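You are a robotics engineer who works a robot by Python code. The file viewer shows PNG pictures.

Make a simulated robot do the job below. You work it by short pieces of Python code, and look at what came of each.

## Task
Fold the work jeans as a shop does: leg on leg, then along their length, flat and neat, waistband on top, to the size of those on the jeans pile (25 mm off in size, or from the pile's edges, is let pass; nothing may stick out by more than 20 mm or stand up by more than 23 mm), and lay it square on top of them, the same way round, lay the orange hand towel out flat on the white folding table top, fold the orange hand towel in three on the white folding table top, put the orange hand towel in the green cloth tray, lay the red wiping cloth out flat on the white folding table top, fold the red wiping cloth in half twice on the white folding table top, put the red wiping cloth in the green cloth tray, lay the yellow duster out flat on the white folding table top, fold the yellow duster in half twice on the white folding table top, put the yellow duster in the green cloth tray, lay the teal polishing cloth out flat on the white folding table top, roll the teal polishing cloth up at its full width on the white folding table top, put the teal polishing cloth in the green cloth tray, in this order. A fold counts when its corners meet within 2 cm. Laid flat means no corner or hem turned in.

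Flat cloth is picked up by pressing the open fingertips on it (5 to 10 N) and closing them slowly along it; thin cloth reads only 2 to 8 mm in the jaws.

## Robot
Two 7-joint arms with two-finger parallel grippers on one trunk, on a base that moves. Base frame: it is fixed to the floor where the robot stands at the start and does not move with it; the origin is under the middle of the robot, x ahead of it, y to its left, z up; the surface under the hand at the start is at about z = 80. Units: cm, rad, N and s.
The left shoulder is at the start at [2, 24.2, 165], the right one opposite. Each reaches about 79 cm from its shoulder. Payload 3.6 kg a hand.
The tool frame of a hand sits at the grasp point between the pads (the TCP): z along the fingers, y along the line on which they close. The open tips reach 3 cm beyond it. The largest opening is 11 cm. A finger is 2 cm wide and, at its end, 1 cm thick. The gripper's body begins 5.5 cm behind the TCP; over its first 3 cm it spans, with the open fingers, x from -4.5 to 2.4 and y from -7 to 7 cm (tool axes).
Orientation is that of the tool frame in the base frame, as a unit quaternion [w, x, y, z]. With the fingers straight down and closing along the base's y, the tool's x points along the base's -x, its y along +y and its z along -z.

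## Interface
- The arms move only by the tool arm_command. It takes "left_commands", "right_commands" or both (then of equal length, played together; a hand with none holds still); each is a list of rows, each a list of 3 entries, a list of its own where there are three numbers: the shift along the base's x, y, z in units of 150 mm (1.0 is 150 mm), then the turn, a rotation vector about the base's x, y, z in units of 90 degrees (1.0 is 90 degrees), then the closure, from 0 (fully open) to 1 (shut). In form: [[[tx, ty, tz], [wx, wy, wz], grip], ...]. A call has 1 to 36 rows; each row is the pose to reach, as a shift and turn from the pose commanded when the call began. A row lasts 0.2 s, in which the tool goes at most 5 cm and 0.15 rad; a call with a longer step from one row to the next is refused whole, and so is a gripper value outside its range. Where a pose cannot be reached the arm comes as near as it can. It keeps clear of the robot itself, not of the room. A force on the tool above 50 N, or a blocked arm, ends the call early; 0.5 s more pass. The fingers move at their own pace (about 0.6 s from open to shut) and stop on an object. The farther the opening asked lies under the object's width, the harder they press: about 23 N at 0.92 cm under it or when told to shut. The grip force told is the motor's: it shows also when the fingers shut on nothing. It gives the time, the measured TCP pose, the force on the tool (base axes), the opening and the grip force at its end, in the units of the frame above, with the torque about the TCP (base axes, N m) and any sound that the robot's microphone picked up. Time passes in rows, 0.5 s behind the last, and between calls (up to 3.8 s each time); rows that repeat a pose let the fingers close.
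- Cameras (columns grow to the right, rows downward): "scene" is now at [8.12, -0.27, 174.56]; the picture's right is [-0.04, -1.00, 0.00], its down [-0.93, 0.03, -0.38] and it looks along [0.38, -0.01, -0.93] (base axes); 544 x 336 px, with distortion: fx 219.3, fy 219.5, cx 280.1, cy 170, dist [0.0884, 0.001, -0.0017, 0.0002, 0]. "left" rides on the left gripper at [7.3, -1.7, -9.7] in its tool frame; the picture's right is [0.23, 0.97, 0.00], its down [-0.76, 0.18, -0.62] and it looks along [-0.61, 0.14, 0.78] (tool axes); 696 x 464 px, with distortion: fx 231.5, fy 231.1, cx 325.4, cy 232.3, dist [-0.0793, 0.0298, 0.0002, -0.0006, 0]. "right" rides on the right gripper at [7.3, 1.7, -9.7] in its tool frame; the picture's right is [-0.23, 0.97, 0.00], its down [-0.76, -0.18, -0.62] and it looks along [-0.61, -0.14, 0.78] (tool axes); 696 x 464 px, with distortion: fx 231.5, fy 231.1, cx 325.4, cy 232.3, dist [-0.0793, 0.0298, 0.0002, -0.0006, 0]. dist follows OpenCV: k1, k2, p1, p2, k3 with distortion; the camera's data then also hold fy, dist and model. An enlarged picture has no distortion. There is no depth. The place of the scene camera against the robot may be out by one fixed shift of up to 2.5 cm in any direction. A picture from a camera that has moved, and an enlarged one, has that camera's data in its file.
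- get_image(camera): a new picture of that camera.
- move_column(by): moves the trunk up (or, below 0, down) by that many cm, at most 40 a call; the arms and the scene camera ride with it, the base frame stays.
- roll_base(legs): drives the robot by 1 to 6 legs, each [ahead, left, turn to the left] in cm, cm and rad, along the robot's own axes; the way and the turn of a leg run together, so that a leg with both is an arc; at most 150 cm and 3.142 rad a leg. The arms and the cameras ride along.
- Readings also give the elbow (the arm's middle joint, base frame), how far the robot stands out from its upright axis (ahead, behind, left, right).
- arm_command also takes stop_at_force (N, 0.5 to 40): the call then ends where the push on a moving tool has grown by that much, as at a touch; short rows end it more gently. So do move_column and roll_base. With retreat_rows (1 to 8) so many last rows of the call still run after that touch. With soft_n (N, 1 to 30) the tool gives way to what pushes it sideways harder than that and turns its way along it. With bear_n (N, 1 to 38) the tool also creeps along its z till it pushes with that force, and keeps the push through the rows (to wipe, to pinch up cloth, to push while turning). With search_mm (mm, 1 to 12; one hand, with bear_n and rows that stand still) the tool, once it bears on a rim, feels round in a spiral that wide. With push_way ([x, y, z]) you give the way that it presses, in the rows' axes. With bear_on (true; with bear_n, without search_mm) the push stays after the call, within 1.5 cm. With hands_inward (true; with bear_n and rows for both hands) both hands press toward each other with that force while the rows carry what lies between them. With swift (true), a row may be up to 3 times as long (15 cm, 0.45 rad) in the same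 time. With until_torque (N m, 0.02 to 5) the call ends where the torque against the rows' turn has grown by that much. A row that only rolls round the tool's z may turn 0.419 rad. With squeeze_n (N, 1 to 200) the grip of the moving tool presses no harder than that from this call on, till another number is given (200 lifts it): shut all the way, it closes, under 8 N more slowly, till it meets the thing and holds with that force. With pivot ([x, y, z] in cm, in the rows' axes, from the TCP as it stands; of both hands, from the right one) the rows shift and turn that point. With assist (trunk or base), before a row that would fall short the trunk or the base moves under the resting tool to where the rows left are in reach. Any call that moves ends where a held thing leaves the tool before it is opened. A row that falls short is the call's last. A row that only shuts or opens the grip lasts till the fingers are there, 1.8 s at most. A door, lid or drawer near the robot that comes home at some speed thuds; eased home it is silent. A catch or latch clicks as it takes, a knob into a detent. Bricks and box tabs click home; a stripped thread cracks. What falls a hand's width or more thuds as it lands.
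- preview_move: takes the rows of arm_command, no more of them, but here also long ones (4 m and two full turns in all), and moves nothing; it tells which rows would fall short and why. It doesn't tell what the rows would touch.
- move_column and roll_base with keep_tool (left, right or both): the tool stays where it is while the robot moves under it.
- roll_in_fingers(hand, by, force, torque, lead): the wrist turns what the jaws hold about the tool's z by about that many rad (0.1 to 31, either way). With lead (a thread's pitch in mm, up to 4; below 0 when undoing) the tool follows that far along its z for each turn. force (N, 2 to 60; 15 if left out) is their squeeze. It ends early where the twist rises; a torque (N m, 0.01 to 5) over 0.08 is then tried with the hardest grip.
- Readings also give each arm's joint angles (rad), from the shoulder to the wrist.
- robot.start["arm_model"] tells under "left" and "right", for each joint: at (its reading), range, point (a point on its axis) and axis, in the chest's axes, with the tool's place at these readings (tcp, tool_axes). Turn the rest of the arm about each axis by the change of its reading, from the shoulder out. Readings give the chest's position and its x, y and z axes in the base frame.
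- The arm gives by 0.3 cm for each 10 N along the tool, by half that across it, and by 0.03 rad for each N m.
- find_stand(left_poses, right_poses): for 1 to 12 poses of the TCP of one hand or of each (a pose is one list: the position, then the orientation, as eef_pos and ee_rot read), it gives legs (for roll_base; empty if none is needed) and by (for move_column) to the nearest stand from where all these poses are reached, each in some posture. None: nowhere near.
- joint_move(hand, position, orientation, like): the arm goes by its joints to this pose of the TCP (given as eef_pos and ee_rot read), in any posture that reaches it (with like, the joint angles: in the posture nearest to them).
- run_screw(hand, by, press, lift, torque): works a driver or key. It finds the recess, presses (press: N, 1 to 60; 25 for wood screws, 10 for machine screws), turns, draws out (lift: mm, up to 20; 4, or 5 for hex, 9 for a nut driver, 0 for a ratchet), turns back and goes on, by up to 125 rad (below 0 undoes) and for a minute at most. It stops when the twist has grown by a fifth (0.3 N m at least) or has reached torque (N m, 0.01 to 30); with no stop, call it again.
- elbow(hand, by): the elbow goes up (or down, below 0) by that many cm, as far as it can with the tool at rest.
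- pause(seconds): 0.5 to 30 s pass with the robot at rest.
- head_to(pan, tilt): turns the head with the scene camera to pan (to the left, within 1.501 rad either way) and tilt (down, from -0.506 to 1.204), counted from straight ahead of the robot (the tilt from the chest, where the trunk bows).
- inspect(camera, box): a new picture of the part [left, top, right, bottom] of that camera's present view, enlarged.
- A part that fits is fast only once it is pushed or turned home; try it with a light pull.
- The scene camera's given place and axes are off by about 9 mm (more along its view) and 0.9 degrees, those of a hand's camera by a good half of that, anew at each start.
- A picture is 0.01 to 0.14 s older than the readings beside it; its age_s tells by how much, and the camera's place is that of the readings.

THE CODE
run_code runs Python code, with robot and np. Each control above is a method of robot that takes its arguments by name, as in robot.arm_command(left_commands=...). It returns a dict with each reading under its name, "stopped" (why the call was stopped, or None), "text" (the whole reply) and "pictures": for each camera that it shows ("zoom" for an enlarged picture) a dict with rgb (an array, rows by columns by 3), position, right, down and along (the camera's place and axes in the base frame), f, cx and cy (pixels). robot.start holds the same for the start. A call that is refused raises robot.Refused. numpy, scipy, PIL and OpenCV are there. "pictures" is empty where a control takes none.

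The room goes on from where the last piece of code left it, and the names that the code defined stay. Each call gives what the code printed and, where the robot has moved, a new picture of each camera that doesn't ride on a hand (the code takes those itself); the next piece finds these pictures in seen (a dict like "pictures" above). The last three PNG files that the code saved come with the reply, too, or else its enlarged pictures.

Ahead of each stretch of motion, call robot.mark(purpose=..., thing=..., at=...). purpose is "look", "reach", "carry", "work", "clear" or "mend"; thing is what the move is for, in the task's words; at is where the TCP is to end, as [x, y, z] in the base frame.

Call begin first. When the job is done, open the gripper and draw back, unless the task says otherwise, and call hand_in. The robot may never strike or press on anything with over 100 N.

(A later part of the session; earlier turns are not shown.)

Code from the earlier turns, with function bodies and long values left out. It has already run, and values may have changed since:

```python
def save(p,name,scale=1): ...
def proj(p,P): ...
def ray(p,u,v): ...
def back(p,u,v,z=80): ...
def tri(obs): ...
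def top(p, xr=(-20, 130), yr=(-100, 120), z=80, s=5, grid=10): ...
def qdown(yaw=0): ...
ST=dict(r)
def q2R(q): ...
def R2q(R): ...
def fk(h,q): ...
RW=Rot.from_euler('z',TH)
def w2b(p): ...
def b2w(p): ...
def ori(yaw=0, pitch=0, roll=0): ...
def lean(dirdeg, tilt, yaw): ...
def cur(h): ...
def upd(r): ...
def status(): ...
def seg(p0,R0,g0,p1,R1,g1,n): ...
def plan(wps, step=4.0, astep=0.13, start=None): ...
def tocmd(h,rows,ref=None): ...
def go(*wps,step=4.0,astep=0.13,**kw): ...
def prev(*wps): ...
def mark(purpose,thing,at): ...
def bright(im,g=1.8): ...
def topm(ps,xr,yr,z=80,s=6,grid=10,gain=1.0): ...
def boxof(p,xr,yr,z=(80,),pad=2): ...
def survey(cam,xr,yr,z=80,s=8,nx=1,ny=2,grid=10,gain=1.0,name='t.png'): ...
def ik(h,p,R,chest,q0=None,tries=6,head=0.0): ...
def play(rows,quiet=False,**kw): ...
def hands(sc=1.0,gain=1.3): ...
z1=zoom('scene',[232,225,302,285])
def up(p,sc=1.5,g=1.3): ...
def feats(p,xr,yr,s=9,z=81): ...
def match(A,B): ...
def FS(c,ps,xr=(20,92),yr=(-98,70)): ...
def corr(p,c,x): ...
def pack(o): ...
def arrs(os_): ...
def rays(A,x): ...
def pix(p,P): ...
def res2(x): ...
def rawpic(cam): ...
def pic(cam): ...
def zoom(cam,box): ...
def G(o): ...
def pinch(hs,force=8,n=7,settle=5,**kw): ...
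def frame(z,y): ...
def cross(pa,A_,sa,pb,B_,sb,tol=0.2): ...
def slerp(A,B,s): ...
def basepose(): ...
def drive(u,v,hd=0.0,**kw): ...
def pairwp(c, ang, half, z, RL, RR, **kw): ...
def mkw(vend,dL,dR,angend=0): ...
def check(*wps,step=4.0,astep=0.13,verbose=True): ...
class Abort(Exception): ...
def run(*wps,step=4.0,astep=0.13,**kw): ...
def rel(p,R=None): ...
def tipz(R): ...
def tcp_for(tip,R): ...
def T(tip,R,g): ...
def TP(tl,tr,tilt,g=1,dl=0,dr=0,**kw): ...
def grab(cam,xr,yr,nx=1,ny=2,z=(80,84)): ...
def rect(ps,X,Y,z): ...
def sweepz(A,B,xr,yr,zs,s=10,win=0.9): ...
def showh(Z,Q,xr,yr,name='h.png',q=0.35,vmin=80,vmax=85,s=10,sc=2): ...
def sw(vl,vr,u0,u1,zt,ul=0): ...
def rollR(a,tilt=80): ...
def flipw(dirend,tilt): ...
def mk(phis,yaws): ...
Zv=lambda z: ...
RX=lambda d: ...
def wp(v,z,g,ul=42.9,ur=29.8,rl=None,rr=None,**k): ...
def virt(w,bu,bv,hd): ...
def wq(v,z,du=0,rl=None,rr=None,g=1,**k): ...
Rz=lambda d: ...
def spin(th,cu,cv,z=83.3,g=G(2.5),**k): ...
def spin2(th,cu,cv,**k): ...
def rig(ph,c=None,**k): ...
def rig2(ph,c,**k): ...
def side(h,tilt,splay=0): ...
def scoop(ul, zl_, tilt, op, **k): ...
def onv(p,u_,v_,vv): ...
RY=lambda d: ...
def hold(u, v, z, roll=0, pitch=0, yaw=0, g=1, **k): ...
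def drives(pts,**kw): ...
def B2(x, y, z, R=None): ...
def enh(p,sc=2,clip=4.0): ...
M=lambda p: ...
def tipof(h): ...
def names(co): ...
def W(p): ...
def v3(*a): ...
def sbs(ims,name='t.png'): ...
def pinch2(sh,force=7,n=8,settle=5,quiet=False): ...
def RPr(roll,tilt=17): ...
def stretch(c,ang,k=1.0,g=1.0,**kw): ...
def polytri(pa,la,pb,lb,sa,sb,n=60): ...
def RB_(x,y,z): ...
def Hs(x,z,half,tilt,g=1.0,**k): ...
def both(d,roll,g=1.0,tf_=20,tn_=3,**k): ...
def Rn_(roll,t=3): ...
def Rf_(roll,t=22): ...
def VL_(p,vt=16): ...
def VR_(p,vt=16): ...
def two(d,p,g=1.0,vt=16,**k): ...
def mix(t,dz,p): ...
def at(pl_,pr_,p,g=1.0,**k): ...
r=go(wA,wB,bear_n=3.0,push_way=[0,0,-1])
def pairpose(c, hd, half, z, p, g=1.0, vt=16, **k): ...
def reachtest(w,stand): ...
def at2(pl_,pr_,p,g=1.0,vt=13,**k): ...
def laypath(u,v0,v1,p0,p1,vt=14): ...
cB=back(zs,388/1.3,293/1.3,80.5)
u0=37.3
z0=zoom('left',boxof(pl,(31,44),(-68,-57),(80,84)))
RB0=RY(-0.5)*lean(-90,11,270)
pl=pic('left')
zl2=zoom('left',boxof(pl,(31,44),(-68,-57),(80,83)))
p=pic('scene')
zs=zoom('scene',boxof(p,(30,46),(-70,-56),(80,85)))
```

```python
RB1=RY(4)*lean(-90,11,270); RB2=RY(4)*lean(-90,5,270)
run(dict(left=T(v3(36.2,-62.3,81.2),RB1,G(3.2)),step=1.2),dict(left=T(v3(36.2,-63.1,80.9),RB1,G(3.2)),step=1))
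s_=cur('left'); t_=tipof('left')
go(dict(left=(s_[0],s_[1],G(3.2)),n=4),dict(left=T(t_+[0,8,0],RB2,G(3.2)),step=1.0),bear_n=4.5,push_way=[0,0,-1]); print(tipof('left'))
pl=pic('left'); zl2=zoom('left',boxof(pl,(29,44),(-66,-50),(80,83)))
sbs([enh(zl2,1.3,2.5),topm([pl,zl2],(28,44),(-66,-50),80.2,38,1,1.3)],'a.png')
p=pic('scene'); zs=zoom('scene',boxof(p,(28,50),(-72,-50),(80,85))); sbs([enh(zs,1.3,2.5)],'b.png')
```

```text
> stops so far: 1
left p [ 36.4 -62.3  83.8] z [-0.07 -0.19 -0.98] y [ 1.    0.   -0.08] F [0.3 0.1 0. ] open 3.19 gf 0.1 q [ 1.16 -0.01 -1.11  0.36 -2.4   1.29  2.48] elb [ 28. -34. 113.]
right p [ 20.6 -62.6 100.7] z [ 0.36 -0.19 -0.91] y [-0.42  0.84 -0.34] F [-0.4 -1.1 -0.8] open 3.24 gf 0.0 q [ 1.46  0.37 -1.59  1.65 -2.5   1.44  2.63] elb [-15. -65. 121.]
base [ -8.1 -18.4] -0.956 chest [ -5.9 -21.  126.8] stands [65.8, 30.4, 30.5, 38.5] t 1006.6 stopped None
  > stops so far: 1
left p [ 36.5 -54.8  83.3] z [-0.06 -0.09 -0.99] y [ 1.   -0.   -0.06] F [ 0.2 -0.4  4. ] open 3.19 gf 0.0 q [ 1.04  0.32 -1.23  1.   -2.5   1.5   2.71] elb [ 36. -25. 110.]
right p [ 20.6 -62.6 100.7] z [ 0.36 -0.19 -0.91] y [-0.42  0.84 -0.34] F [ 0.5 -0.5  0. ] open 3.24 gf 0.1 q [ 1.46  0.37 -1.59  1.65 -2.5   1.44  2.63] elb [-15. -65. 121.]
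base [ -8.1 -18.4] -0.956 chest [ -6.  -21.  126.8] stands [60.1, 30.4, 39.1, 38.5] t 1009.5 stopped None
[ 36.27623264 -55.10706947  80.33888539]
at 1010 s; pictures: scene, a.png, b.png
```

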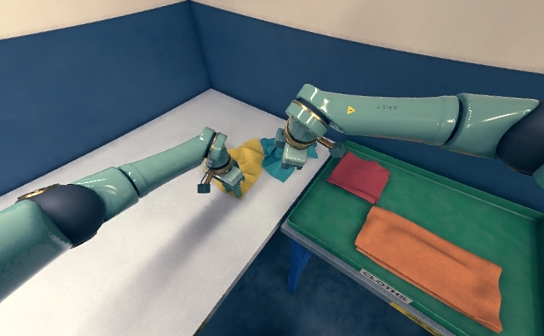

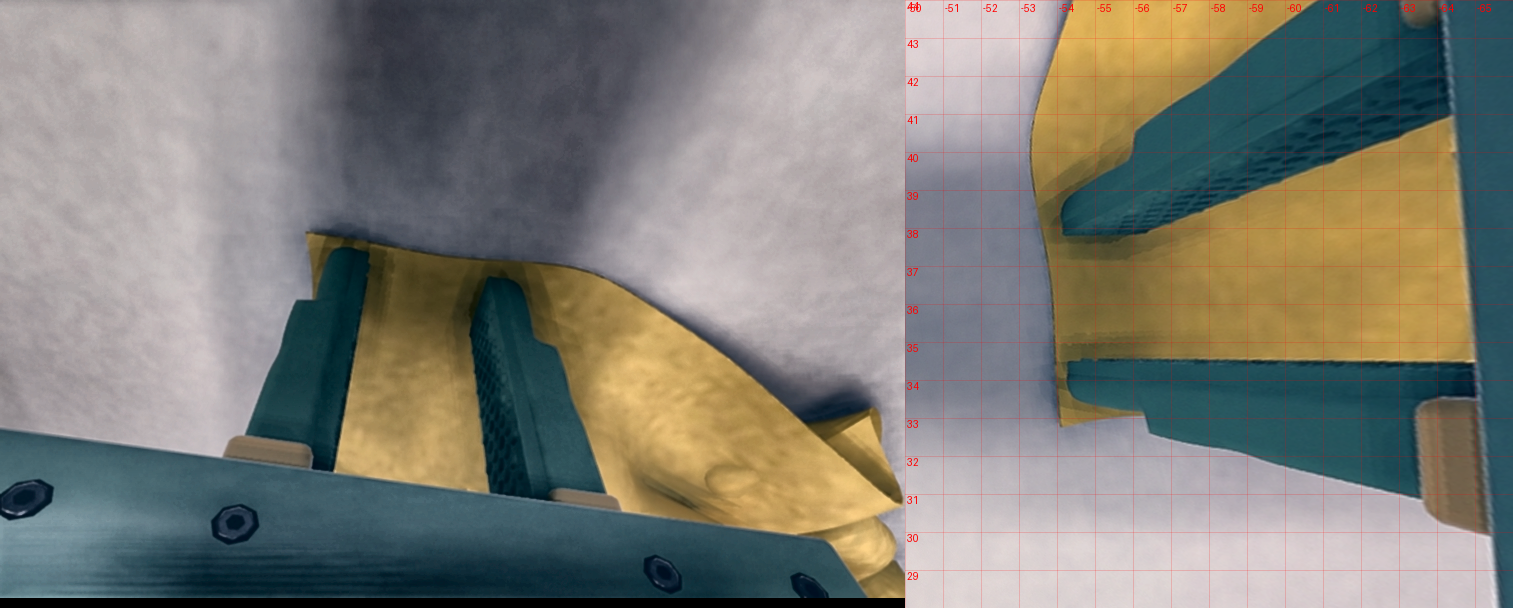

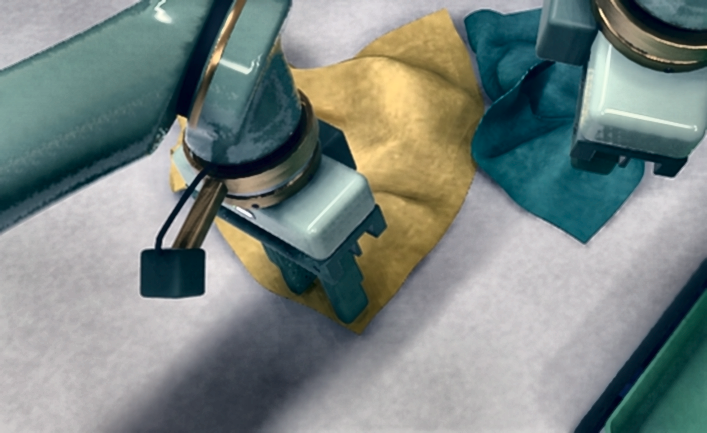

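```python
def tq(h): return RW.inv().apply(ST[[k for k in ST if k.startswith(h) and 'torque' in k][0]])
print([k for k in ST if k.startswith('left')], tq('left'))
RB0=RY(-1.0)*lean(-90,1,270)
run(dict(left=T(v3(35.8,-55.2,81.2),RB2,G(3.3)),step=1.0),dict(left=T(v3(34.3,-55.7,80.8),RB0,G(3.3)),step=1))
print('free',tq('left'))
s_=cur('left')
r=go(dict(left=(s_[0],RB0,G(3.3)),n=6),bear_n=7); print(r['text'][-600:]); print(tq('left'),tipof('left'))
pl=pic('left'); zl2=zoom('left',boxof(pl,(29,41),(-62,-50),(80,83)))
sbs([enh(zl2,1.3,2.5),topm([pl,zl2],(28,44),(-66,-50),80.2,38,1,1.3)],'a.png')
```

```text
Traceback (most recent call last):
  File "code331", line 2, in <module>
    print([k for k in ST if k.startswith('left')], tq('left'))
                                                   ~~^^^^^^^^
  File "code331", line 1, in tq
    def tq(h): return RW.inv().apply(ST[[k for k in ST if k.startswith(h) and 'torque' in k][0]])
                                        ~~~~~~~~~~~~~~~~~~~~~~~~~~~~~~~~~~~~~~~~~~~~~~~~~~~~^^^
IndexError: list index out of range
at 1010 s; pictures: none, as the robot has not moved
```

```python
print([k for k in ST]); print(ST['text'][:1500])
```

```text
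['stopped', 'text', 'time_s', 'left_eef_pos', 'left_ee_rot', 'left_contact_force', 'left_moment', 'left_opening', 'left_grip_force', 'left_joint angles', 'left_elbow', 'right_eef_pos', 'right_ee_rot', 'right_contact_force', 'right_moment', 'right_opening', 'right_grip_force', 'right_joint angles', 'right_elbow', 'trunk travel left (down, up)', 'robot x, y, heading', 'stands out', 'chest position', 'chest axes', 'head pan, tilt', 'pictures', "right joints allow a turn about the tool's z of", 'left hand out of reach, approached as far as the arm can', "left joints allow a turn about the tool's z of", 'left_mean force', 'right_mean force', 'the right wrist leant on something, up to 25 N', 'stops so far', 'stopped in row 14 (left hand)', 'stopped in row 6 (right hand)', 'cut short', 'left_still pressing with', 'right_still pressing with', 'stopped in row 9 (right hand)', 'stopped in row 7 (right hand)', 'stopped in row 6 (left hand)', 'stopped in row 5 (right hand)', 'stopped in row 4 (left hand)', 'stopped in row 4 (right hand)']
time_s: 1009.5
left_eef_pos: [53.63, -38.2, 83.32]
left_ee_rot: [0.021, 0.566, 0.822, -0.052]
left_contact_force: [0.3, -0.3, 4.0]
left_moment: [0.05, -0.11, -0.03]
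left_opening: 3.19
left_grip_force: 0.0
left_joint angles: [1.04, 0.323, -1.232, 0.997, -2.496, 1.499, 2.709]
left_elbow: [42.34, -10.93, 109.82]
right_eef_pos: [41.56, -51.09, 100.74]
right_ee_rot: [0.178, -0.411, 0.887, -0.111]
right_contact_force: [0.6, -0.3, 0.0]
right_moment: [-0.05, 0.02, -0.02]
right_opening: 3.24
right_grip_force: 0.1
right_joint angles: [1.463, 0.367, -1.593, 1.649, -2.499, 1.44, 2.634]
right_elbow: [9.71, -66.26, 120.78]
left joints allow a turn about the tool's z of: [5.934, -0.349]
trunk travel left (down, up): [-38.2, 38.1]
robot x, y, heading: [-0.98, -20.05, -0.591]
stands out: [60.1, 30.4, 39.1, 38.5]
chest position: [1.9, -21.76, 126.79]
chest axes: [[0.8278, -0.5547, -0.0844], [0.5566, 0.8308, -0.0001], [0.0702, -0.0469, 0.9964]]
head pan, tilt: [-0.002, 0.85]
stops so far: 1
at 1010 s; pictures: none, as the robot has not moved
```

```python
def tq(h): return RW.inv().apply(ST[h+'_moment'])
RB0=RY(-1.2)*lean(-90,1,270)
run(dict(left=T(v3(35.8,-55.2,81.2),RB2,G(3.3)),step=1.0),dict(left=T(v3(34.3,-55.7,80.8),RB0,G(3.3)),step=1))
pl=pic('left'); z0=zoom('left',boxof(pl,(29,41),(-62,-50),(80,83)))
pinch2({'left':v3(1.2,0,0)},force=8); print(tipof('left'))
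pl=pic('left'); zl2=zoom('left',boxof(pl,(29,41),(-62,-50),(80,83)))
sbs([enh(z0,1.2,2.5),enh(zl2,1.2,2.5)],'a.png')
```

```text
> stops so far: 1
left p [ 34.2 -55.6  83.7] z [ 0.01 -0.01 -1.  ] y [1.   0.   0.01] F [-0.2  0.7  0.7] open 3.31 gf 0.1 q [ 1.09  0.25 -1.32  0.98 -2.57  1.6   2.78] elb [ 34. -27. 111.]
right p [ 20.6 -62.6 100.7] z [ 0.36 -0.19 -0.91] y [-0.42  0.84 -0.34] F [ 0.5 -0.6  0.1] open 3.24 gf 0.1 q [ 1.46  0.37 -1.6   1.65 -2.5   1.44  2.63] elb [-14. -65. 121.]
base [ -8.1 -18.4] -0.956 chest [ -6.  -21.  126.8] stands [59.4, 30.4, 36.5, 38.5] t 1010.8 stopped None
  > stops so far: 1
left p [ 35.3 -55.6  83.1] z [ 0.02 -0.01 -1.  ] y [1.   0.   0.02] F [-2.   0.1  8.4] open 0.84 gf 8.2 q [ 1.09  0.23 -1.31  0.91 -2.56  1.57  2.74] elb [ 34. -28. 111.]
right p [ 20.5 -62.6 100.8] z [ 0.36 -0.19 -0.91] y [-0.42  0.84 -0.34] F [-0.2  0.2 -0.3] open 3.24 gf 0.0 q [ 1.46  0.37 -1.6   1.65 -2.5   1.44  2.63] elb [-15. -66. 121.]
base [ -8.1 -18.4] -0.956 chest [ -6.  -20.9 126.8] stands [60.2, 30.4, 36.0, 38.6] t 1013.7 stopped None
[ 35.32996728 -55.61182529  80.08048003]
at 1014 s; pictures: scene, a.png
```

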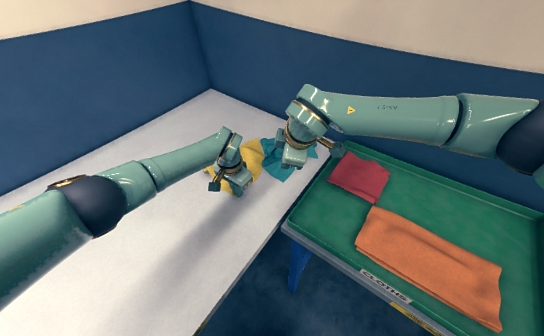

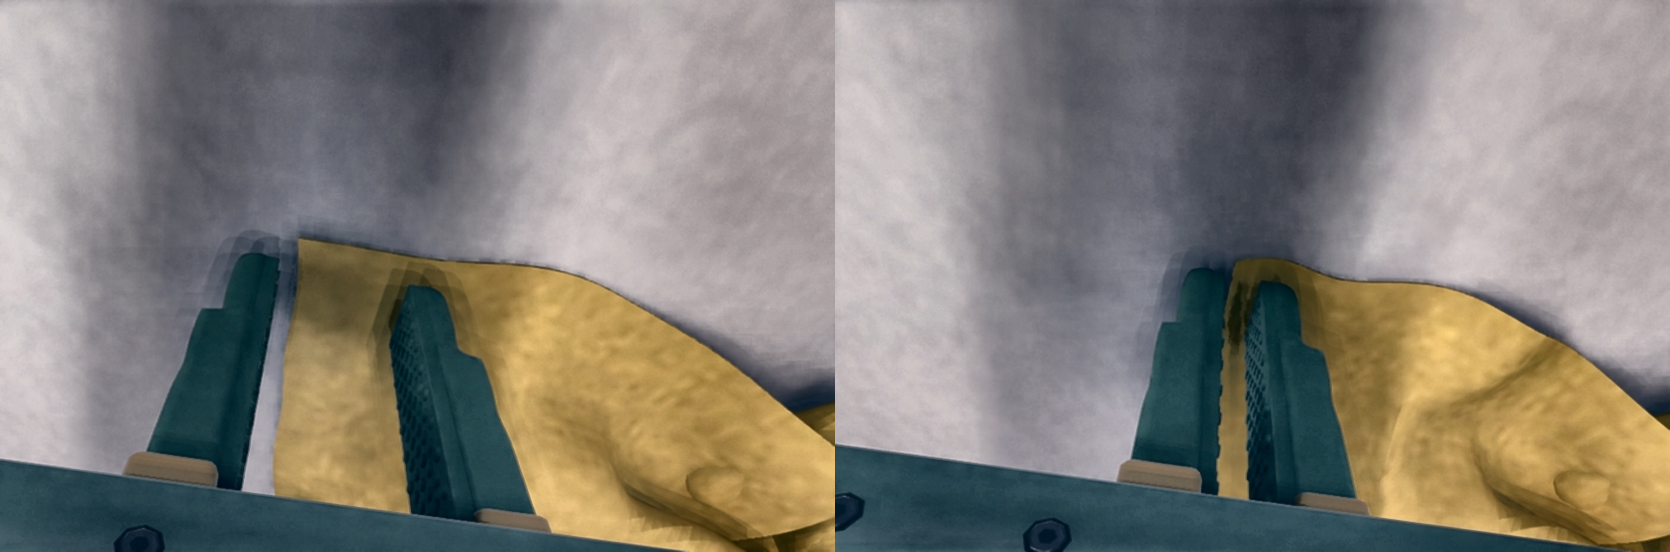

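```python
s_=cur('left')
go(dict(left=(s_[0],s_[1],1.0),n=2),bear_n=7); print(ST['left_opening'],ST['left_grip_force'])
pl=pic('left'); z0=zoom('left',boxof(pl,(29,41),(-62,-50),(80,83)))
run(dict(left=T(v3(35.3,-54,83.5),RB0,1.0),step=1.5)); print(tipof('left'))
pl=pic('left'); zl2=zoom('left',boxof(pl,(29,41),(-62,-50),(80,85)))
sbs([enh(z0,1.2,2.5),enh(zl2,1.2,2.5)],'a.png')
```

```text
> stops so far: 1
left p [ 35.3 -55.6  83.1] z [ 0.02 -0.01 -1.  ] y [1.   0.   0.02] F [-1.8  0.5  8.1] open 0.84 gf 8.5 q [ 1.09  0.23 -1.31  0.91 -2.56  1.57  2.74] elb [ 34. -28. 111.]
right p [ 20.5 -62.6 100.8] z [ 0.36 -0.19 -0.91] y [-0.42  0.84 -0.34] F [ 0.6 -0.4  0.6] open 3.24 gf 0.1 q [ 1.46  0.37 -1.6   1.65 -2.5   1.44  2.63] elb [-15. -66. 121.]
base [ -8.1 -18.4] -0.956 chest [ -6.  -20.9 126.8] stands [60.1, 30.4, 36.0, 38.6] t 1014.3 stopped None
0.84 8.5
  > stops so far: 1
left p [ 35.3 -53.8  86.3] z [ 0.02 -0.02 -1.  ] y [1.   0.   0.02] F [ 0.5 -0.4  0.8] open 0.13 gf 23.3 q [ 1.11  0.36 -1.33  1.16 -2.58  1.66  2.81] elb [ 37. -25. 111.]
right p [ 20.6 -62.6 100.7] z [ 0.36 -0.19 -0.91] y [-0.42  0.84 -0.34] F [ 0.6  0.3 -0.1] open 3.24 gf 0.0 q [ 1.46  0.37 -1.59  1.65 -2.5   1.44  2.63] elb [-15. -65. 121.]
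base [ -8.1 -18.4] -0.956 chest [ -5.9 -21.  126.8] stands [58.6, 30.4, 39.9, 38.5] t 1015.3 stopped None
[ 35.40835192 -53.85091617  83.33110928]
at 1016 s; pictures: scene, a.png
```

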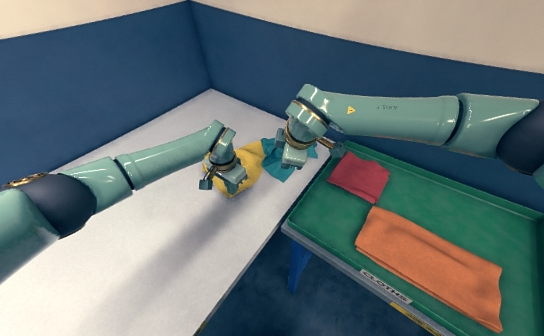

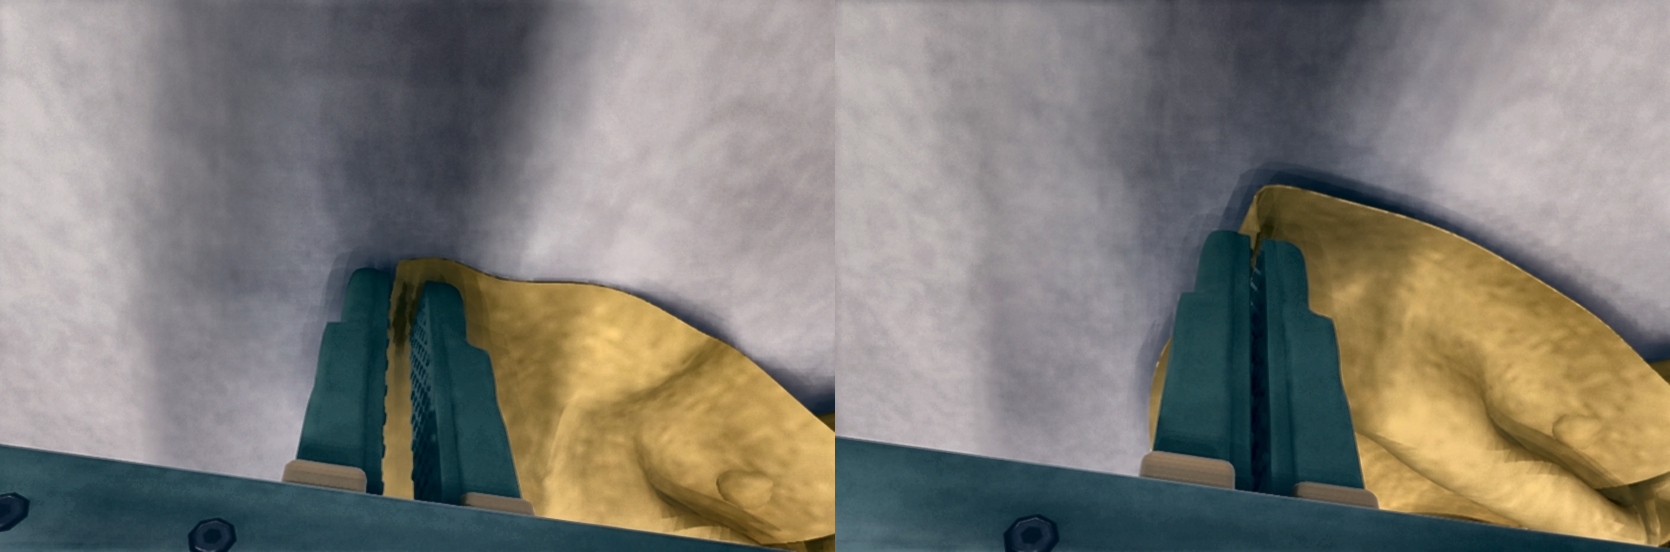

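```python
mark('carry','yellow duster',(34,19,87))
run(dict(left=T(v3(35.5,-42,84.5),lean(-90,4,257),1.0),step=3),dict(left=T(v3(36,-30,84.5),lean(-90,6,243),1.0),step=3))
p=pic('scene'); zs=zoom('scene',boxof(p,(28,66),(-75,-25),(80,85))); sbs([enh(zs,1.3,2.5)],'b.png'); print(ST['left_opening'])
```

```text
> stops so far: 1
left p [ 36.  -29.7  87.3] z [-0.   -0.1  -0.99] y [ 0.89 -0.46  0.04] F [ 0.2 -0.4 -0.2] open 0.13 gf 23.2 q [ 0.81  1.16 -1.33  2.1  -2.57  1.4   2.65] elb [ 44.  -1. 116.]
right p [ 20.6 -62.6 100.7] z [ 0.36 -0.19 -0.91] y [-0.41  0.84 -0.35] F [-0.3  0.4  1.1] open 3.24 gf 0.0 q [ 1.46  0.37 -1.59  1.65 -2.5   1.44  2.63] elb [-14. -65. 121.]
base [ -8.1 -18.4] -0.956 chest [ -5.9 -21.  126.8] stands [55.9, 30.4, 58.6, 38.5] t 1018.6 stopped None
0.13
at 1019 s; pictures: scene, b.png
```

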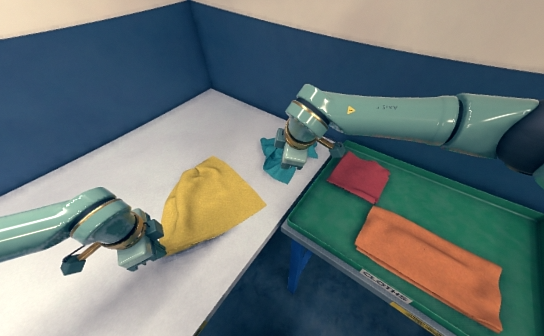

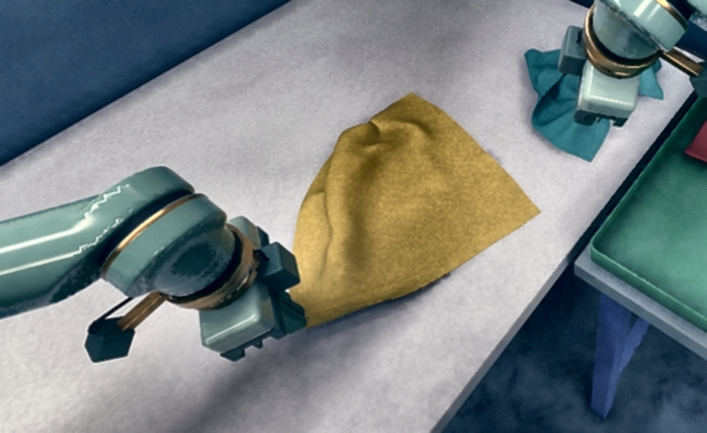

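```python
pr=pic('right'); zr=zoom('right',boxof(pr,(20,36),(-66,-48),(80,82)))
cA=back(zs,541/1.3,211/1.3,80.2); print(cA)
sbs([topm([p,zs],(18,62),(-72,-24),80.2,14,5,1.2),topm([pr,zr],(18,36),(-68,-48),80.2,34,1,1.3)],'a.png')
```

```text
[ 25.56850057 -57.1585736   80.2       ]
at 1023 s; pictures: a.png
```

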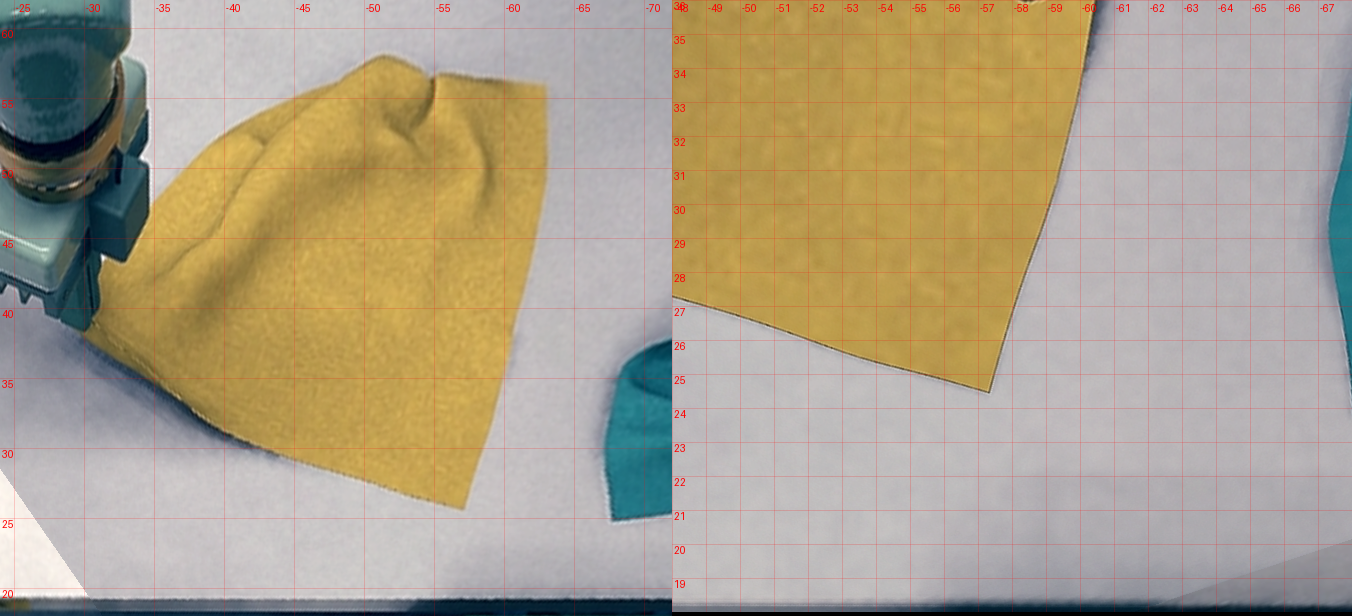

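```python
A_=v3(24.5,-57.3,0); e1=Rz(-17).apply([1,0,0]); e2=Rz(-17).apply([0,1,0])
cA=A_+1.3*e1+1.75*e2
RA=Rz(-17)*RY(-1.2)*lean(90,1,90)
mark('reach','yellow duster',cA+[0,0,83.1])
run(dict(right=T(cA+[-0.5,-0.7,86],RA,G(3.3))),dict(right=T(cA+[0,0,80.9],RA,G(3.3)),step=2))
print(tipof('right'))
pr=pic('right'); z0=zoom('right',boxof(pr,(21,33),(-61,-51),(80,83)))
sbs([enh(z0,1.2,2.5),topm([pr,z0],(21,33),(-62,-50),80.2,46,1,1.3)],'a.png')
```

```text
> stops so far: 1
left p [ 36.  -29.7  87.3] z [-0.   -0.1  -0.99] y [ 0.89 -0.46  0.04] F [ 0.  -0.4  0.3] open 0.13 gf 22.8 q [ 0.82  1.16 -1.33  2.1  -2.57  1.4   2.64] elb [ 44.  -1. 116.]
right p [ 26.2 -56.   83.7] z [ 0.03  0.01 -1.  ] y [-0.96  0.29 -0.02] F [-0.5 -0.   0.4] open 3.24 gf 0.1 q [ 1.24 -0.24 -1.79  0.62 -2.09  1.36  1.45] elb [ -1. -53. 114.]
base [ -8.1 -18.4] -0.956 chest [ -5.9 -21.  126.8] stands [56.0, 30.4, 58.6, 30.6] t 1026.6 stopped None
[ 26.27704948 -55.92217112  80.69117649]
at 1027 s; pictures: scene, a.png
```

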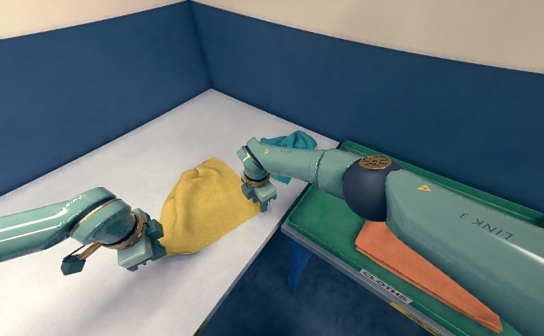

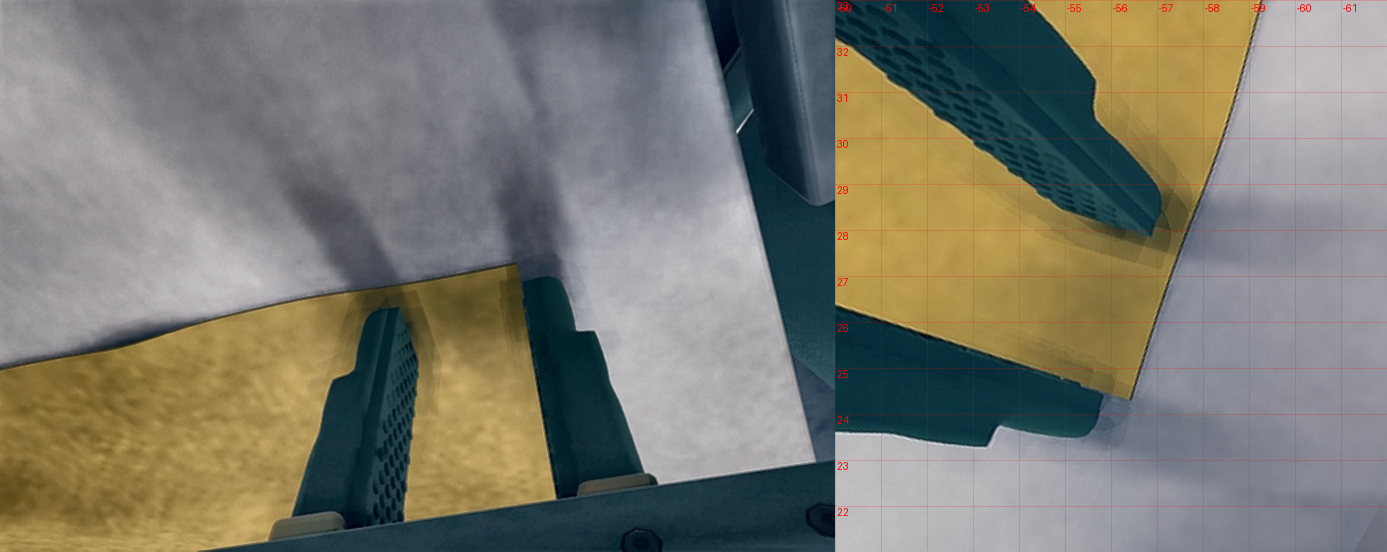

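```python
A_=v3(24.3,-56.45,0); cA=A_+1.2*e1+1.65*e2
run(dict(right=T(cA+[-0.05,-0.05,80.65],RA,G(3.3)),step=1))
pinch2({'right':1.2*e1},force=7); print(tipof('right'))
pr=pic('right'); z0=zoom('right',boxof(pr,(21,33),(-61,-51),(80,83)))
t_=tipof('right')
run(dict(right=T(t_+[0.5,0.3,3.5],RA,1.0),step=1.5)); print(tipof('right'))
pr=pic('right'); z1=zoom('right',boxof(pr,(21,33),(-61,-51),(80,85)))
sbs([enh(z0,1.2,2.5),enh(z1,1.2,2.5)],'a.png')
```

```text
> stops so far: 1
left p [ 36.  -29.7  87.3] z [-0.   -0.1  -0.99] y [ 0.89 -0.46  0.04] F [ 1.2 -0.5  0.3] open 0.13 gf 23.1 q [ 0.82  1.16 -1.33  2.1  -2.57  1.4   2.64] elb [ 44.  -1. 116.]
right p [ 25.7 -55.4  83.7] z [ 0.02  0.01 -1.  ] y [-0.96  0.3  -0.02] F [-0.3  0.9  0. ] open 3.24 gf 0.1 q [ 1.24 -0.21 -1.8   0.7  -2.11  1.36  1.51] elb [ -2. -53. 114.]
base [ -8.1 -18.4] -0.956 chest [ -5.9 -21.  126.8] stands [55.3, 30.4, 58.6, 30.5] t 1031.8 stopped None
  > stops so far: 1
left p [ 35.9 -29.7  87.3] z [-0.   -0.1  -0.99] y [ 0.89 -0.46  0.04] F [ 0.7 -0.1  0.2] open 0.13 gf 23.0 q [ 0.82  1.16 -1.33  2.1  -2.57  1.4   2.64] elb [ 44.  -1. 116.]
right p [ 26.9 -55.7  83.2] z [ 0.02  0.01 -1.  ] y [-0.96  0.29 -0.02] F [-1.   0.1  5.9] open 0.51 gf 3.3 q [ 1.21 -0.32 -1.79  0.45 -2.08  1.35  1.37] elb [  1. -50. 114.]
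base [ -8.1 -18.4] -0.956 chest [ -5.9 -20.9 126.8] stands [56.2, 30.4, 58.6, 30.9] t 1035.0 stopped None
[ 26.98724094 -55.66596851  80.17073122]
  > stops so far: 1 | stopped in row 3 (right hand): the held thing left the tool; the commanded pose is now the measured one
STOPPED stopped in row 3 (right hand): the held thing left the tool; the commanded pose is now the measured one
left p [ 36.  -29.7  87.3] z [-0.   -0.1  -0.99] y [ 0.89 -0.46  0.04] F [-0.4 -0.1 -0.9] open 0.13 gf 22.8 q [ 0.82  1.16 -1.33  2.1  -2.57  1.4   2.64] elb [ 44.  -1. 116.]
right p [ 27.4 -55.5  85.5] z [ 0.02  0.01 -1.  ] y [-0.96  0.29 -0.02] F [ 0.1 -0.5 -0.3] open 0.01 gf 18.3 q [ 1.27 -0.28 -1.79  0.59 -2.08  1.4   1.44] elb [  0. -52. 115.]
base [ -8.1 -18.4] -0.956 chest [ -5.9 -21.  126.8] stands [56.3, 30.4, 58.6, 30.7] t 1036.7 stopped stopped in row 3 (right hand): the held thing left the tool; the commanded pose is now the measured one
Traceback (most recent call last):
  File "code338", line 6, in <module>
    run(dict(right=T(t_+[0.5,0.3,3.5],RA,1.0),step=1.5)); print(tipof('right'))
    ~~~^^^^^^^^^^^^^^^^^^^^^^^^^^^^^^^^^^^^^^^^^^^^^^^^^
  File "code52", line 14, in run
    if r['stopped'] and 'stop_at_force' not in kw: raise Abort(r['stopped'])
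                                                   ^^^^^^^^^^^^^^^^^^^^^^^^^
Abort: stopped in row 3 (right hand): the held thing left the tool; the commanded pose is now the measured one
at 1037 s; pictures: scene, 2030_zoom.png
```

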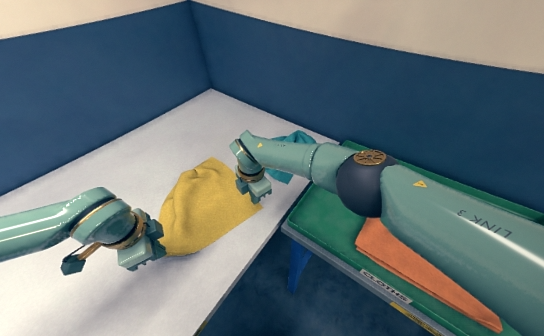

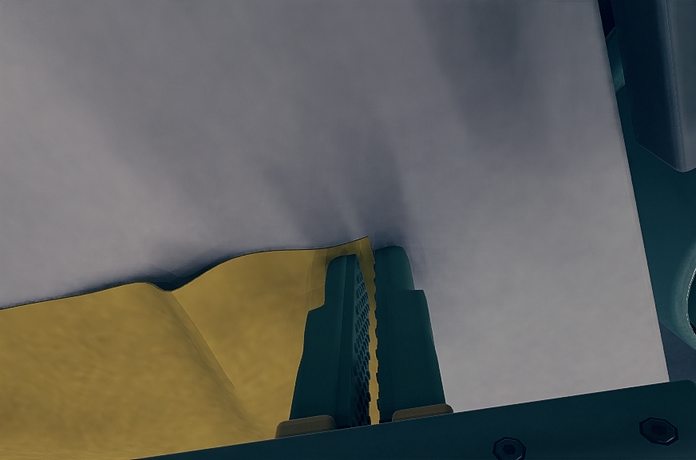

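```python
mark('mend','yellow duster',(28,-55,83.1))
RA=Rz(-17)*RY(0)*lean(90,1,90)
run(dict(right=T(v3(28.3,-55.7,82.2),RA,G(3.0)),n=3))
pr=pic('right'); z0=zoom('right',boxof(pr,(22,36),(-61,-50),(80,83)))
sbs([enh(z0,1.2,2.5),topm([pr,z0],(22,36),(-63,-49),80.2,40,1,1.3)],'a.png')
p=pic('scene'); zs=zoom('scene',boxof(p,(20,40),(-64,-44),(80,85))); sbs([enh(zs,1.3,2.5)],'b.png'); print(tipof('right'))
```

```text
> stops so far: 1
left p [ 36.  -29.7  87.4] z [-0.   -0.1  -0.99] y [ 0.89 -0.46  0.05] F [ 0.3 -0.2  0.3] open 0.13 gf 22.9 q [ 0.82  1.16 -1.33  2.1  -2.57  1.4   2.64] elb [ 44.  -1. 116.]
right p [ 28.2 -55.7  85.3] z [ 0.01  0.01 -1.  ] y [-0.96  0.29 -0.01] F [-0.3 -0.2  0.1] open 2.99 gf 0.0 q [ 1.24 -0.41 -1.78  0.3  -2.05  1.41  1.27] elb [  2. -48. 115.]
base [ -8.1 -18.4] -0.956 chest [ -5.9 -21.  126.8] stands [57.0, 30.4, 58.6, 31.2] t 1038.3 stopped None
[ 28.20067512 -55.68566958  82.33031815]
at 1040 s; pictures: scene, a.png, b.png
```

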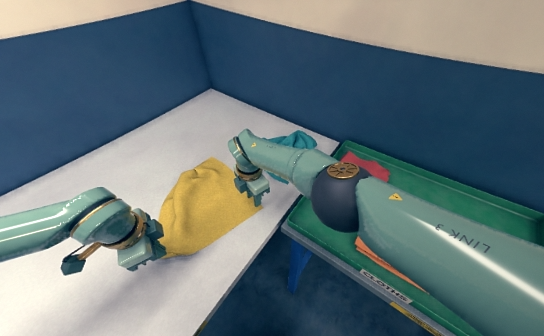

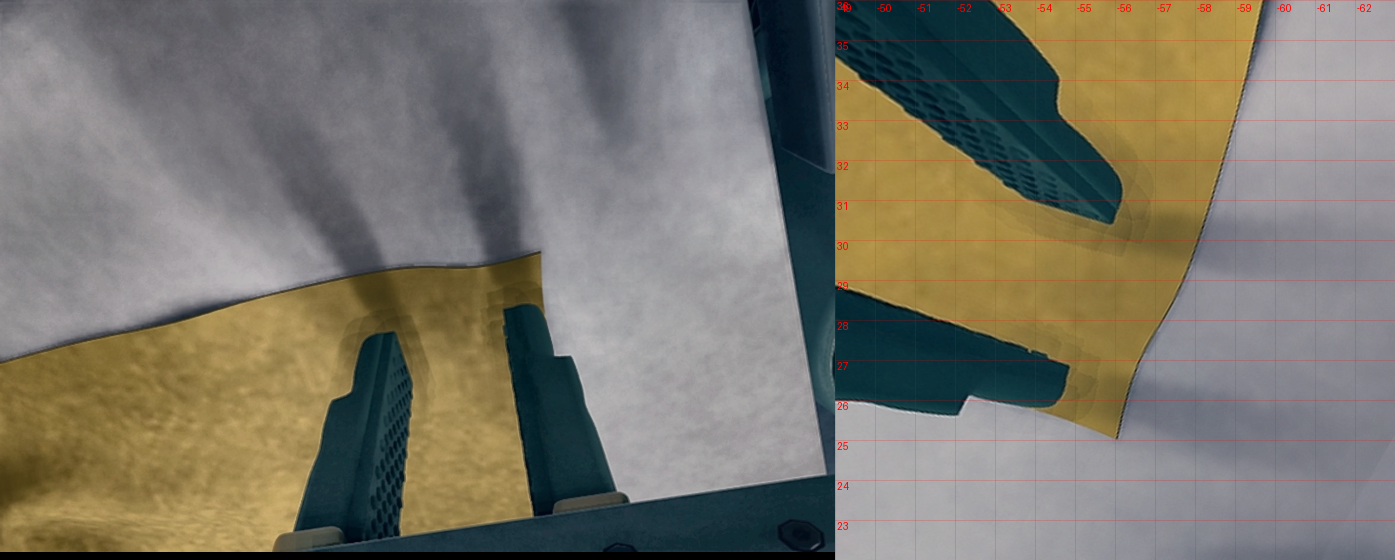

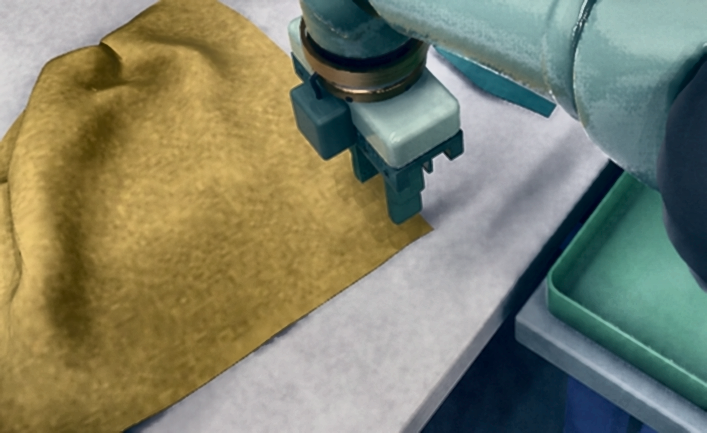

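```python
A_=v3(25.05,-56.05,0); cA=A_+2.15*e1+1.55*e2
RA=Rz(-17)*RY(0.3)*lean(90,1,90)
run(dict(right=T(cA+[0,0,80.7],RA,G(3.0)),step=1.2))
pinch2({'right':0.0*e1},force=8,n=10); print(tipof('right'),cur('right')[1].as_matrix()[:,1])
pr=pic('right'); z0=zoom('right',boxof(pr,(22,36),(-61,-50),(80,83)))
sbs([enh(z0,1.4,2.5)],'a.png')
```

```text
> stops so far: 1
left p [ 36.  -29.7  87.4] z [-0.   -0.1  -0.99] y [ 0.89 -0.46  0.04] F [-0.   0.2 -0.4] open 0.13 gf 22.8 q [ 0.82  1.16 -1.33  2.1  -2.57  1.4   2.64] elb [ 44.  -1. 116.]
right p [ 27.2 -55.1  83.6] z [ 0.01  0.02 -1.  ] y [-0.96  0.29 -0.  ] F [-0.8  0.1  1. ] open 2.99 gf 0.2 q [ 1.21 -0.39 -1.79  0.34 -2.05  1.38  1.31] elb [  2. -48. 114.]
base [ -8.1 -18.4] -0.956 chest [ -5.9 -21.  126.8] stands [56.2, 30.4, 58.6, 31.1] t 1044.8 stopped None
  > right hand out of reach, approached as far as the arm can: row 1 (row 1: joint 2 at its end (1 is at the shoulder); short by 0.0 cm and 0.0 rad) | stops so far: 1
left p [ 36.  -29.7  87.4] z [-0.   -0.1  -0.99] y [ 0.89 -0.46  0.04] F [ 0.3 -0.1 -0.6] open 0.13 gf 23.0 q [ 0.82  1.16 -1.33  2.1  -2.57  1.4   2.64] elb [ 44.  -1. 116.]
right p [ 27.2 -55.1  83.6] z [ 0.01  0.02 -1.  ] y [-0.96  0.29 -0.  ] F [ 0.2 -0.2  0.5] open 2.99 gf 0.0 q [ 1.21 -0.39 -1.79  0.34 -2.05  1.38  1.31] elb [  2. -48. 114.]
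base [ -8.1 -18.4] -0.956 chest [ -5.9 -21.  126.8] stands [56.2, 30.4, 58.6, 31.1] t 1045.2 stopped None
[ 27.24726991 -55.09441614  80.56043219] [-9.56604987e-01  2.91387288e-01 -5.88260599e-04]
at 1046 s; pictures: scene, a.png
```

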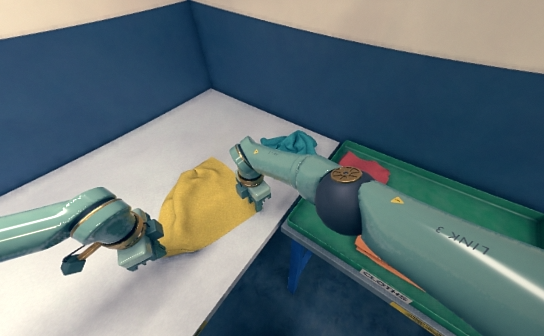

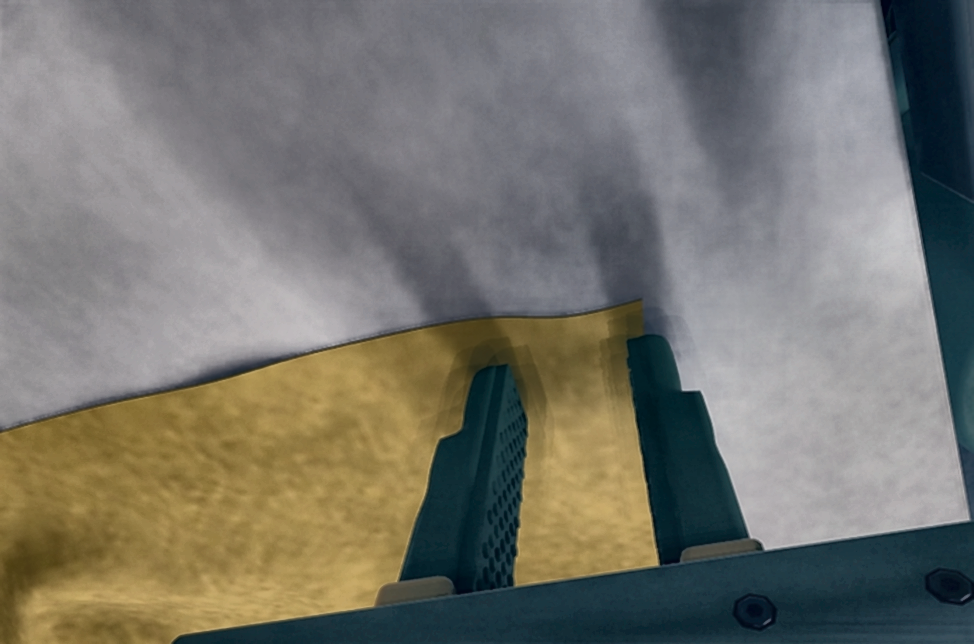

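```python
drive(-5.5,-18,-45,keep_tool='both')
print(tipof('right'),tipof('left'))
pr=pic('right'); z0=zoom('right',boxof(pr,(22,36),(-61,-50),(80,83)))
sbs([enh(z0,1.2,2.5),topm([pr,z0],(22,36),(-63,-49),80.2,40,1,1.3)],'a.png')
```

```text
left p [ 36.  -29.9  87.4] z [-0.01 -0.1  -0.99] y [ 0.89 -0.45  0.04] F [-0.2  0.2  0.1] open 0.13 gf 23.2 q [ 0.92  0.89 -1.38  2.01 -2.65  1.57  2.55] elb [ 43.  -1. 112.]
right p [ 27.2 -55.4  83.6] z [-0.    0.03 -1.  ] y [-0.96  0.29  0.01] F [ 0.3  0.7 -0.6] open 2.99 gf 0.0 q [ 1.23  0.12 -1.7   1.07 -2.26  1.44  1.69] elb [  1. -59. 114.]
base [ -5.1 -18.2] -0.789 chest [ -3.  -20.4 126.9] stands [55.5, 30.0, 53.4, 32.0] t 1052.6 stopped None
[ 27.20269337 -55.33876587  80.63096043] [ 36.01774684 -30.19935223  84.45588534]
at 1053 s; pictures: scene, a.png
```

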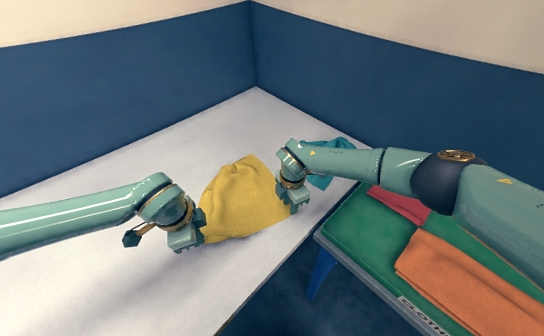

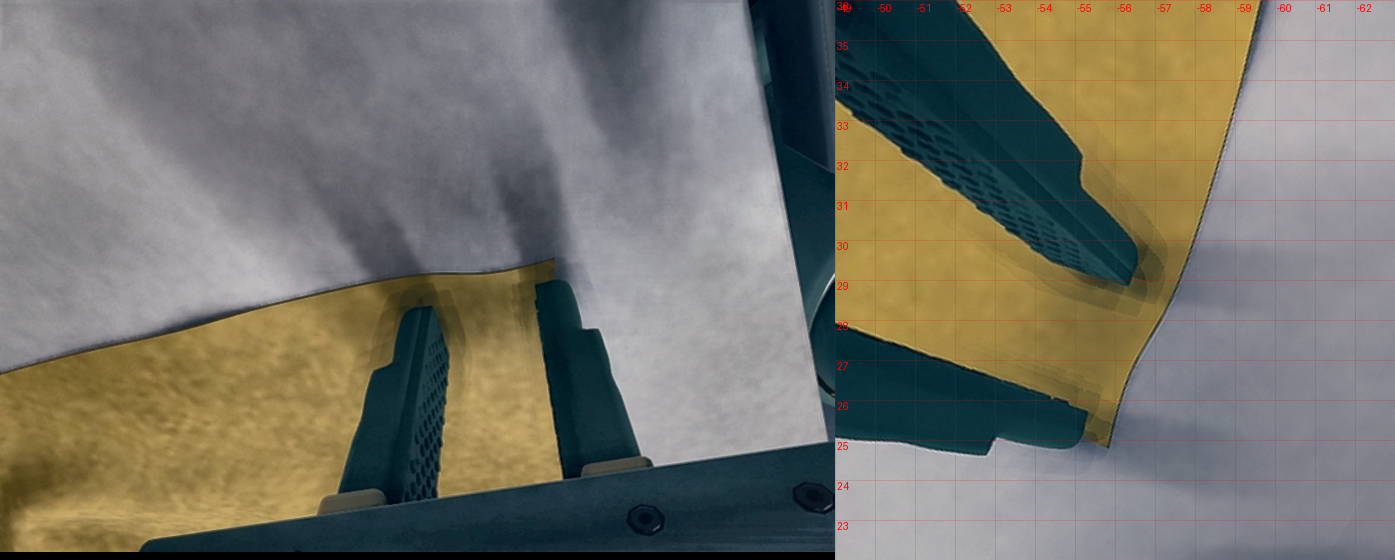

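```python
RA=Rz(-17)*RY(0.0)*lean(90,0,90)
tp=v3(27.45,-54.95,80.55)
go(dict(right=T(tp,RA,G(3.0)),n=6),dict(right=T(tp,RA,1.0),n=10),dict(right=T(tp,RA,1.0),n=1),bear_n=8)
print(tipof('right'),cur('right')[1].as_matrix()[:,1])
pr=pic('right'); z0=zoom('right',boxof(pr,(22,36),(-61,-50),(80,83)))
sbs([enh(z0,1.4,2.5)],'a.png')
```

```text
> stops so far: 1
left p [ 36.  -29.8  87.4] z [-0.01 -0.1  -0.99] y [ 0.89 -0.45  0.04] F [ 0.  -0.4  0.9] open 0.13 gf 23.0 q [ 0.92  0.89 -1.38  2.01 -2.65  1.57  2.55] elb [ 43.  -1. 112.]
right p [ 27.5 -54.9  83.1] z [ 0.  0. -1.] y [-0.96  0.29 -0.  ] F [-0.7  0.9  9.2] open 0.0 gf 6.8 q [ 1.22  0.1  -1.72  1.06 -2.28  1.43  1.72] elb [  1. -59. 113.]
base [ -5.1 -18.2] -0.789 chest [ -3.  -20.2 126.8] stands [55.1, 30.0, 53.4, 31.5] t 1066.3 stopped None
[ 27.55108587 -54.85951464  80.11002398] [-0.95617441  0.29278314 -0.00292151]
at 1067 s; pictures: scene, a.png
```

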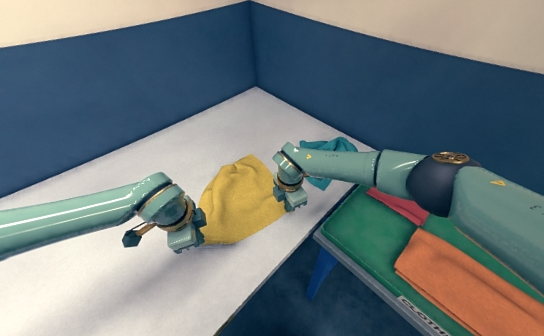

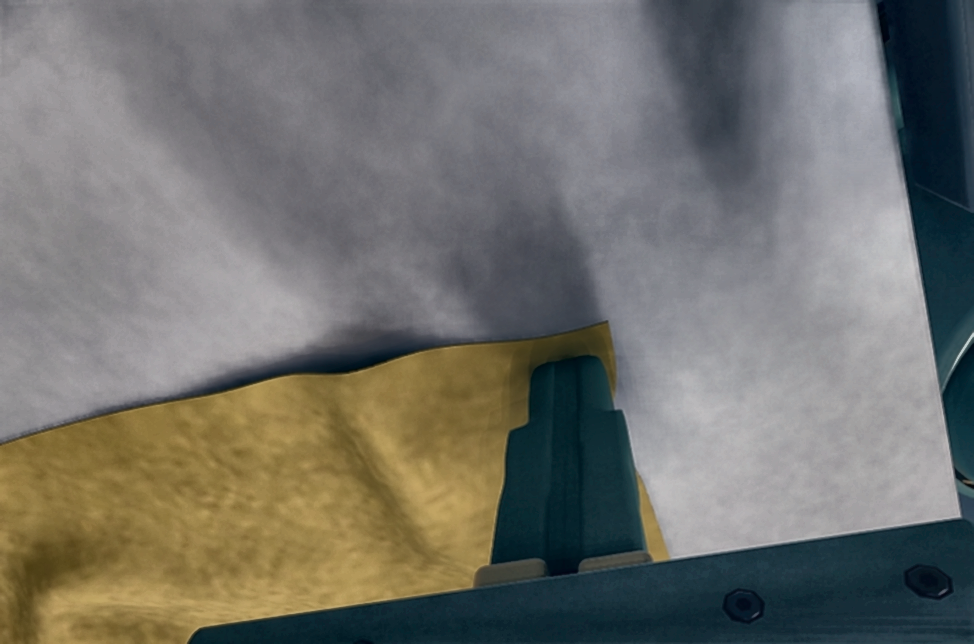

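```python
run(dict(right=T(v3(27.6,-55,81.0),RA,1.0),step=1.0),dict(right=T(v3(28.0,-55.1,81.2),RA,G(5.5)),n=3))
pr=pic('right'); z0=zoom('right',boxof(pr,(22,36),(-61,-50),(80,83)))
sbs([enh(z0,1.2,2.5),topm([pr,z0],(22,36),(-63,-49),80.2,40,1,1.3)],'a.png'); print(tipof('right'))
```

```text
> stops so far: 1
left p [ 36.  -29.9  87.4] z [-0.01 -0.1  -0.99] y [ 0.89 -0.45  0.04] F [ 0.3 -0.   0. ] open 0.13 gf 23.1 q [ 0.92  0.89 -1.38  2.01 -2.65  1.57  2.55] elb [ 43.  -1. 112.]
right p [ 28.1 -55.2  83.9] z [-0. -0. -1.] y [-0.96  0.29  0.  ] F [-0.7 -0.8 -0.4] open 5.53 gf 0.1 q [ 1.24  0.09 -1.72  1.05 -2.28  1.45  1.7 ] elb [  1. -59. 114.]
base [ -5.1 -18.2] -0.789 chest [ -2.9 -20.4 126.9] stands [55.6, 30.0, 53.4, 31.2] t 1072.2 stopped None
[ 28.09567338 -55.16569853  80.90002997]
at 1073 s; pictures: scene, a.png
```

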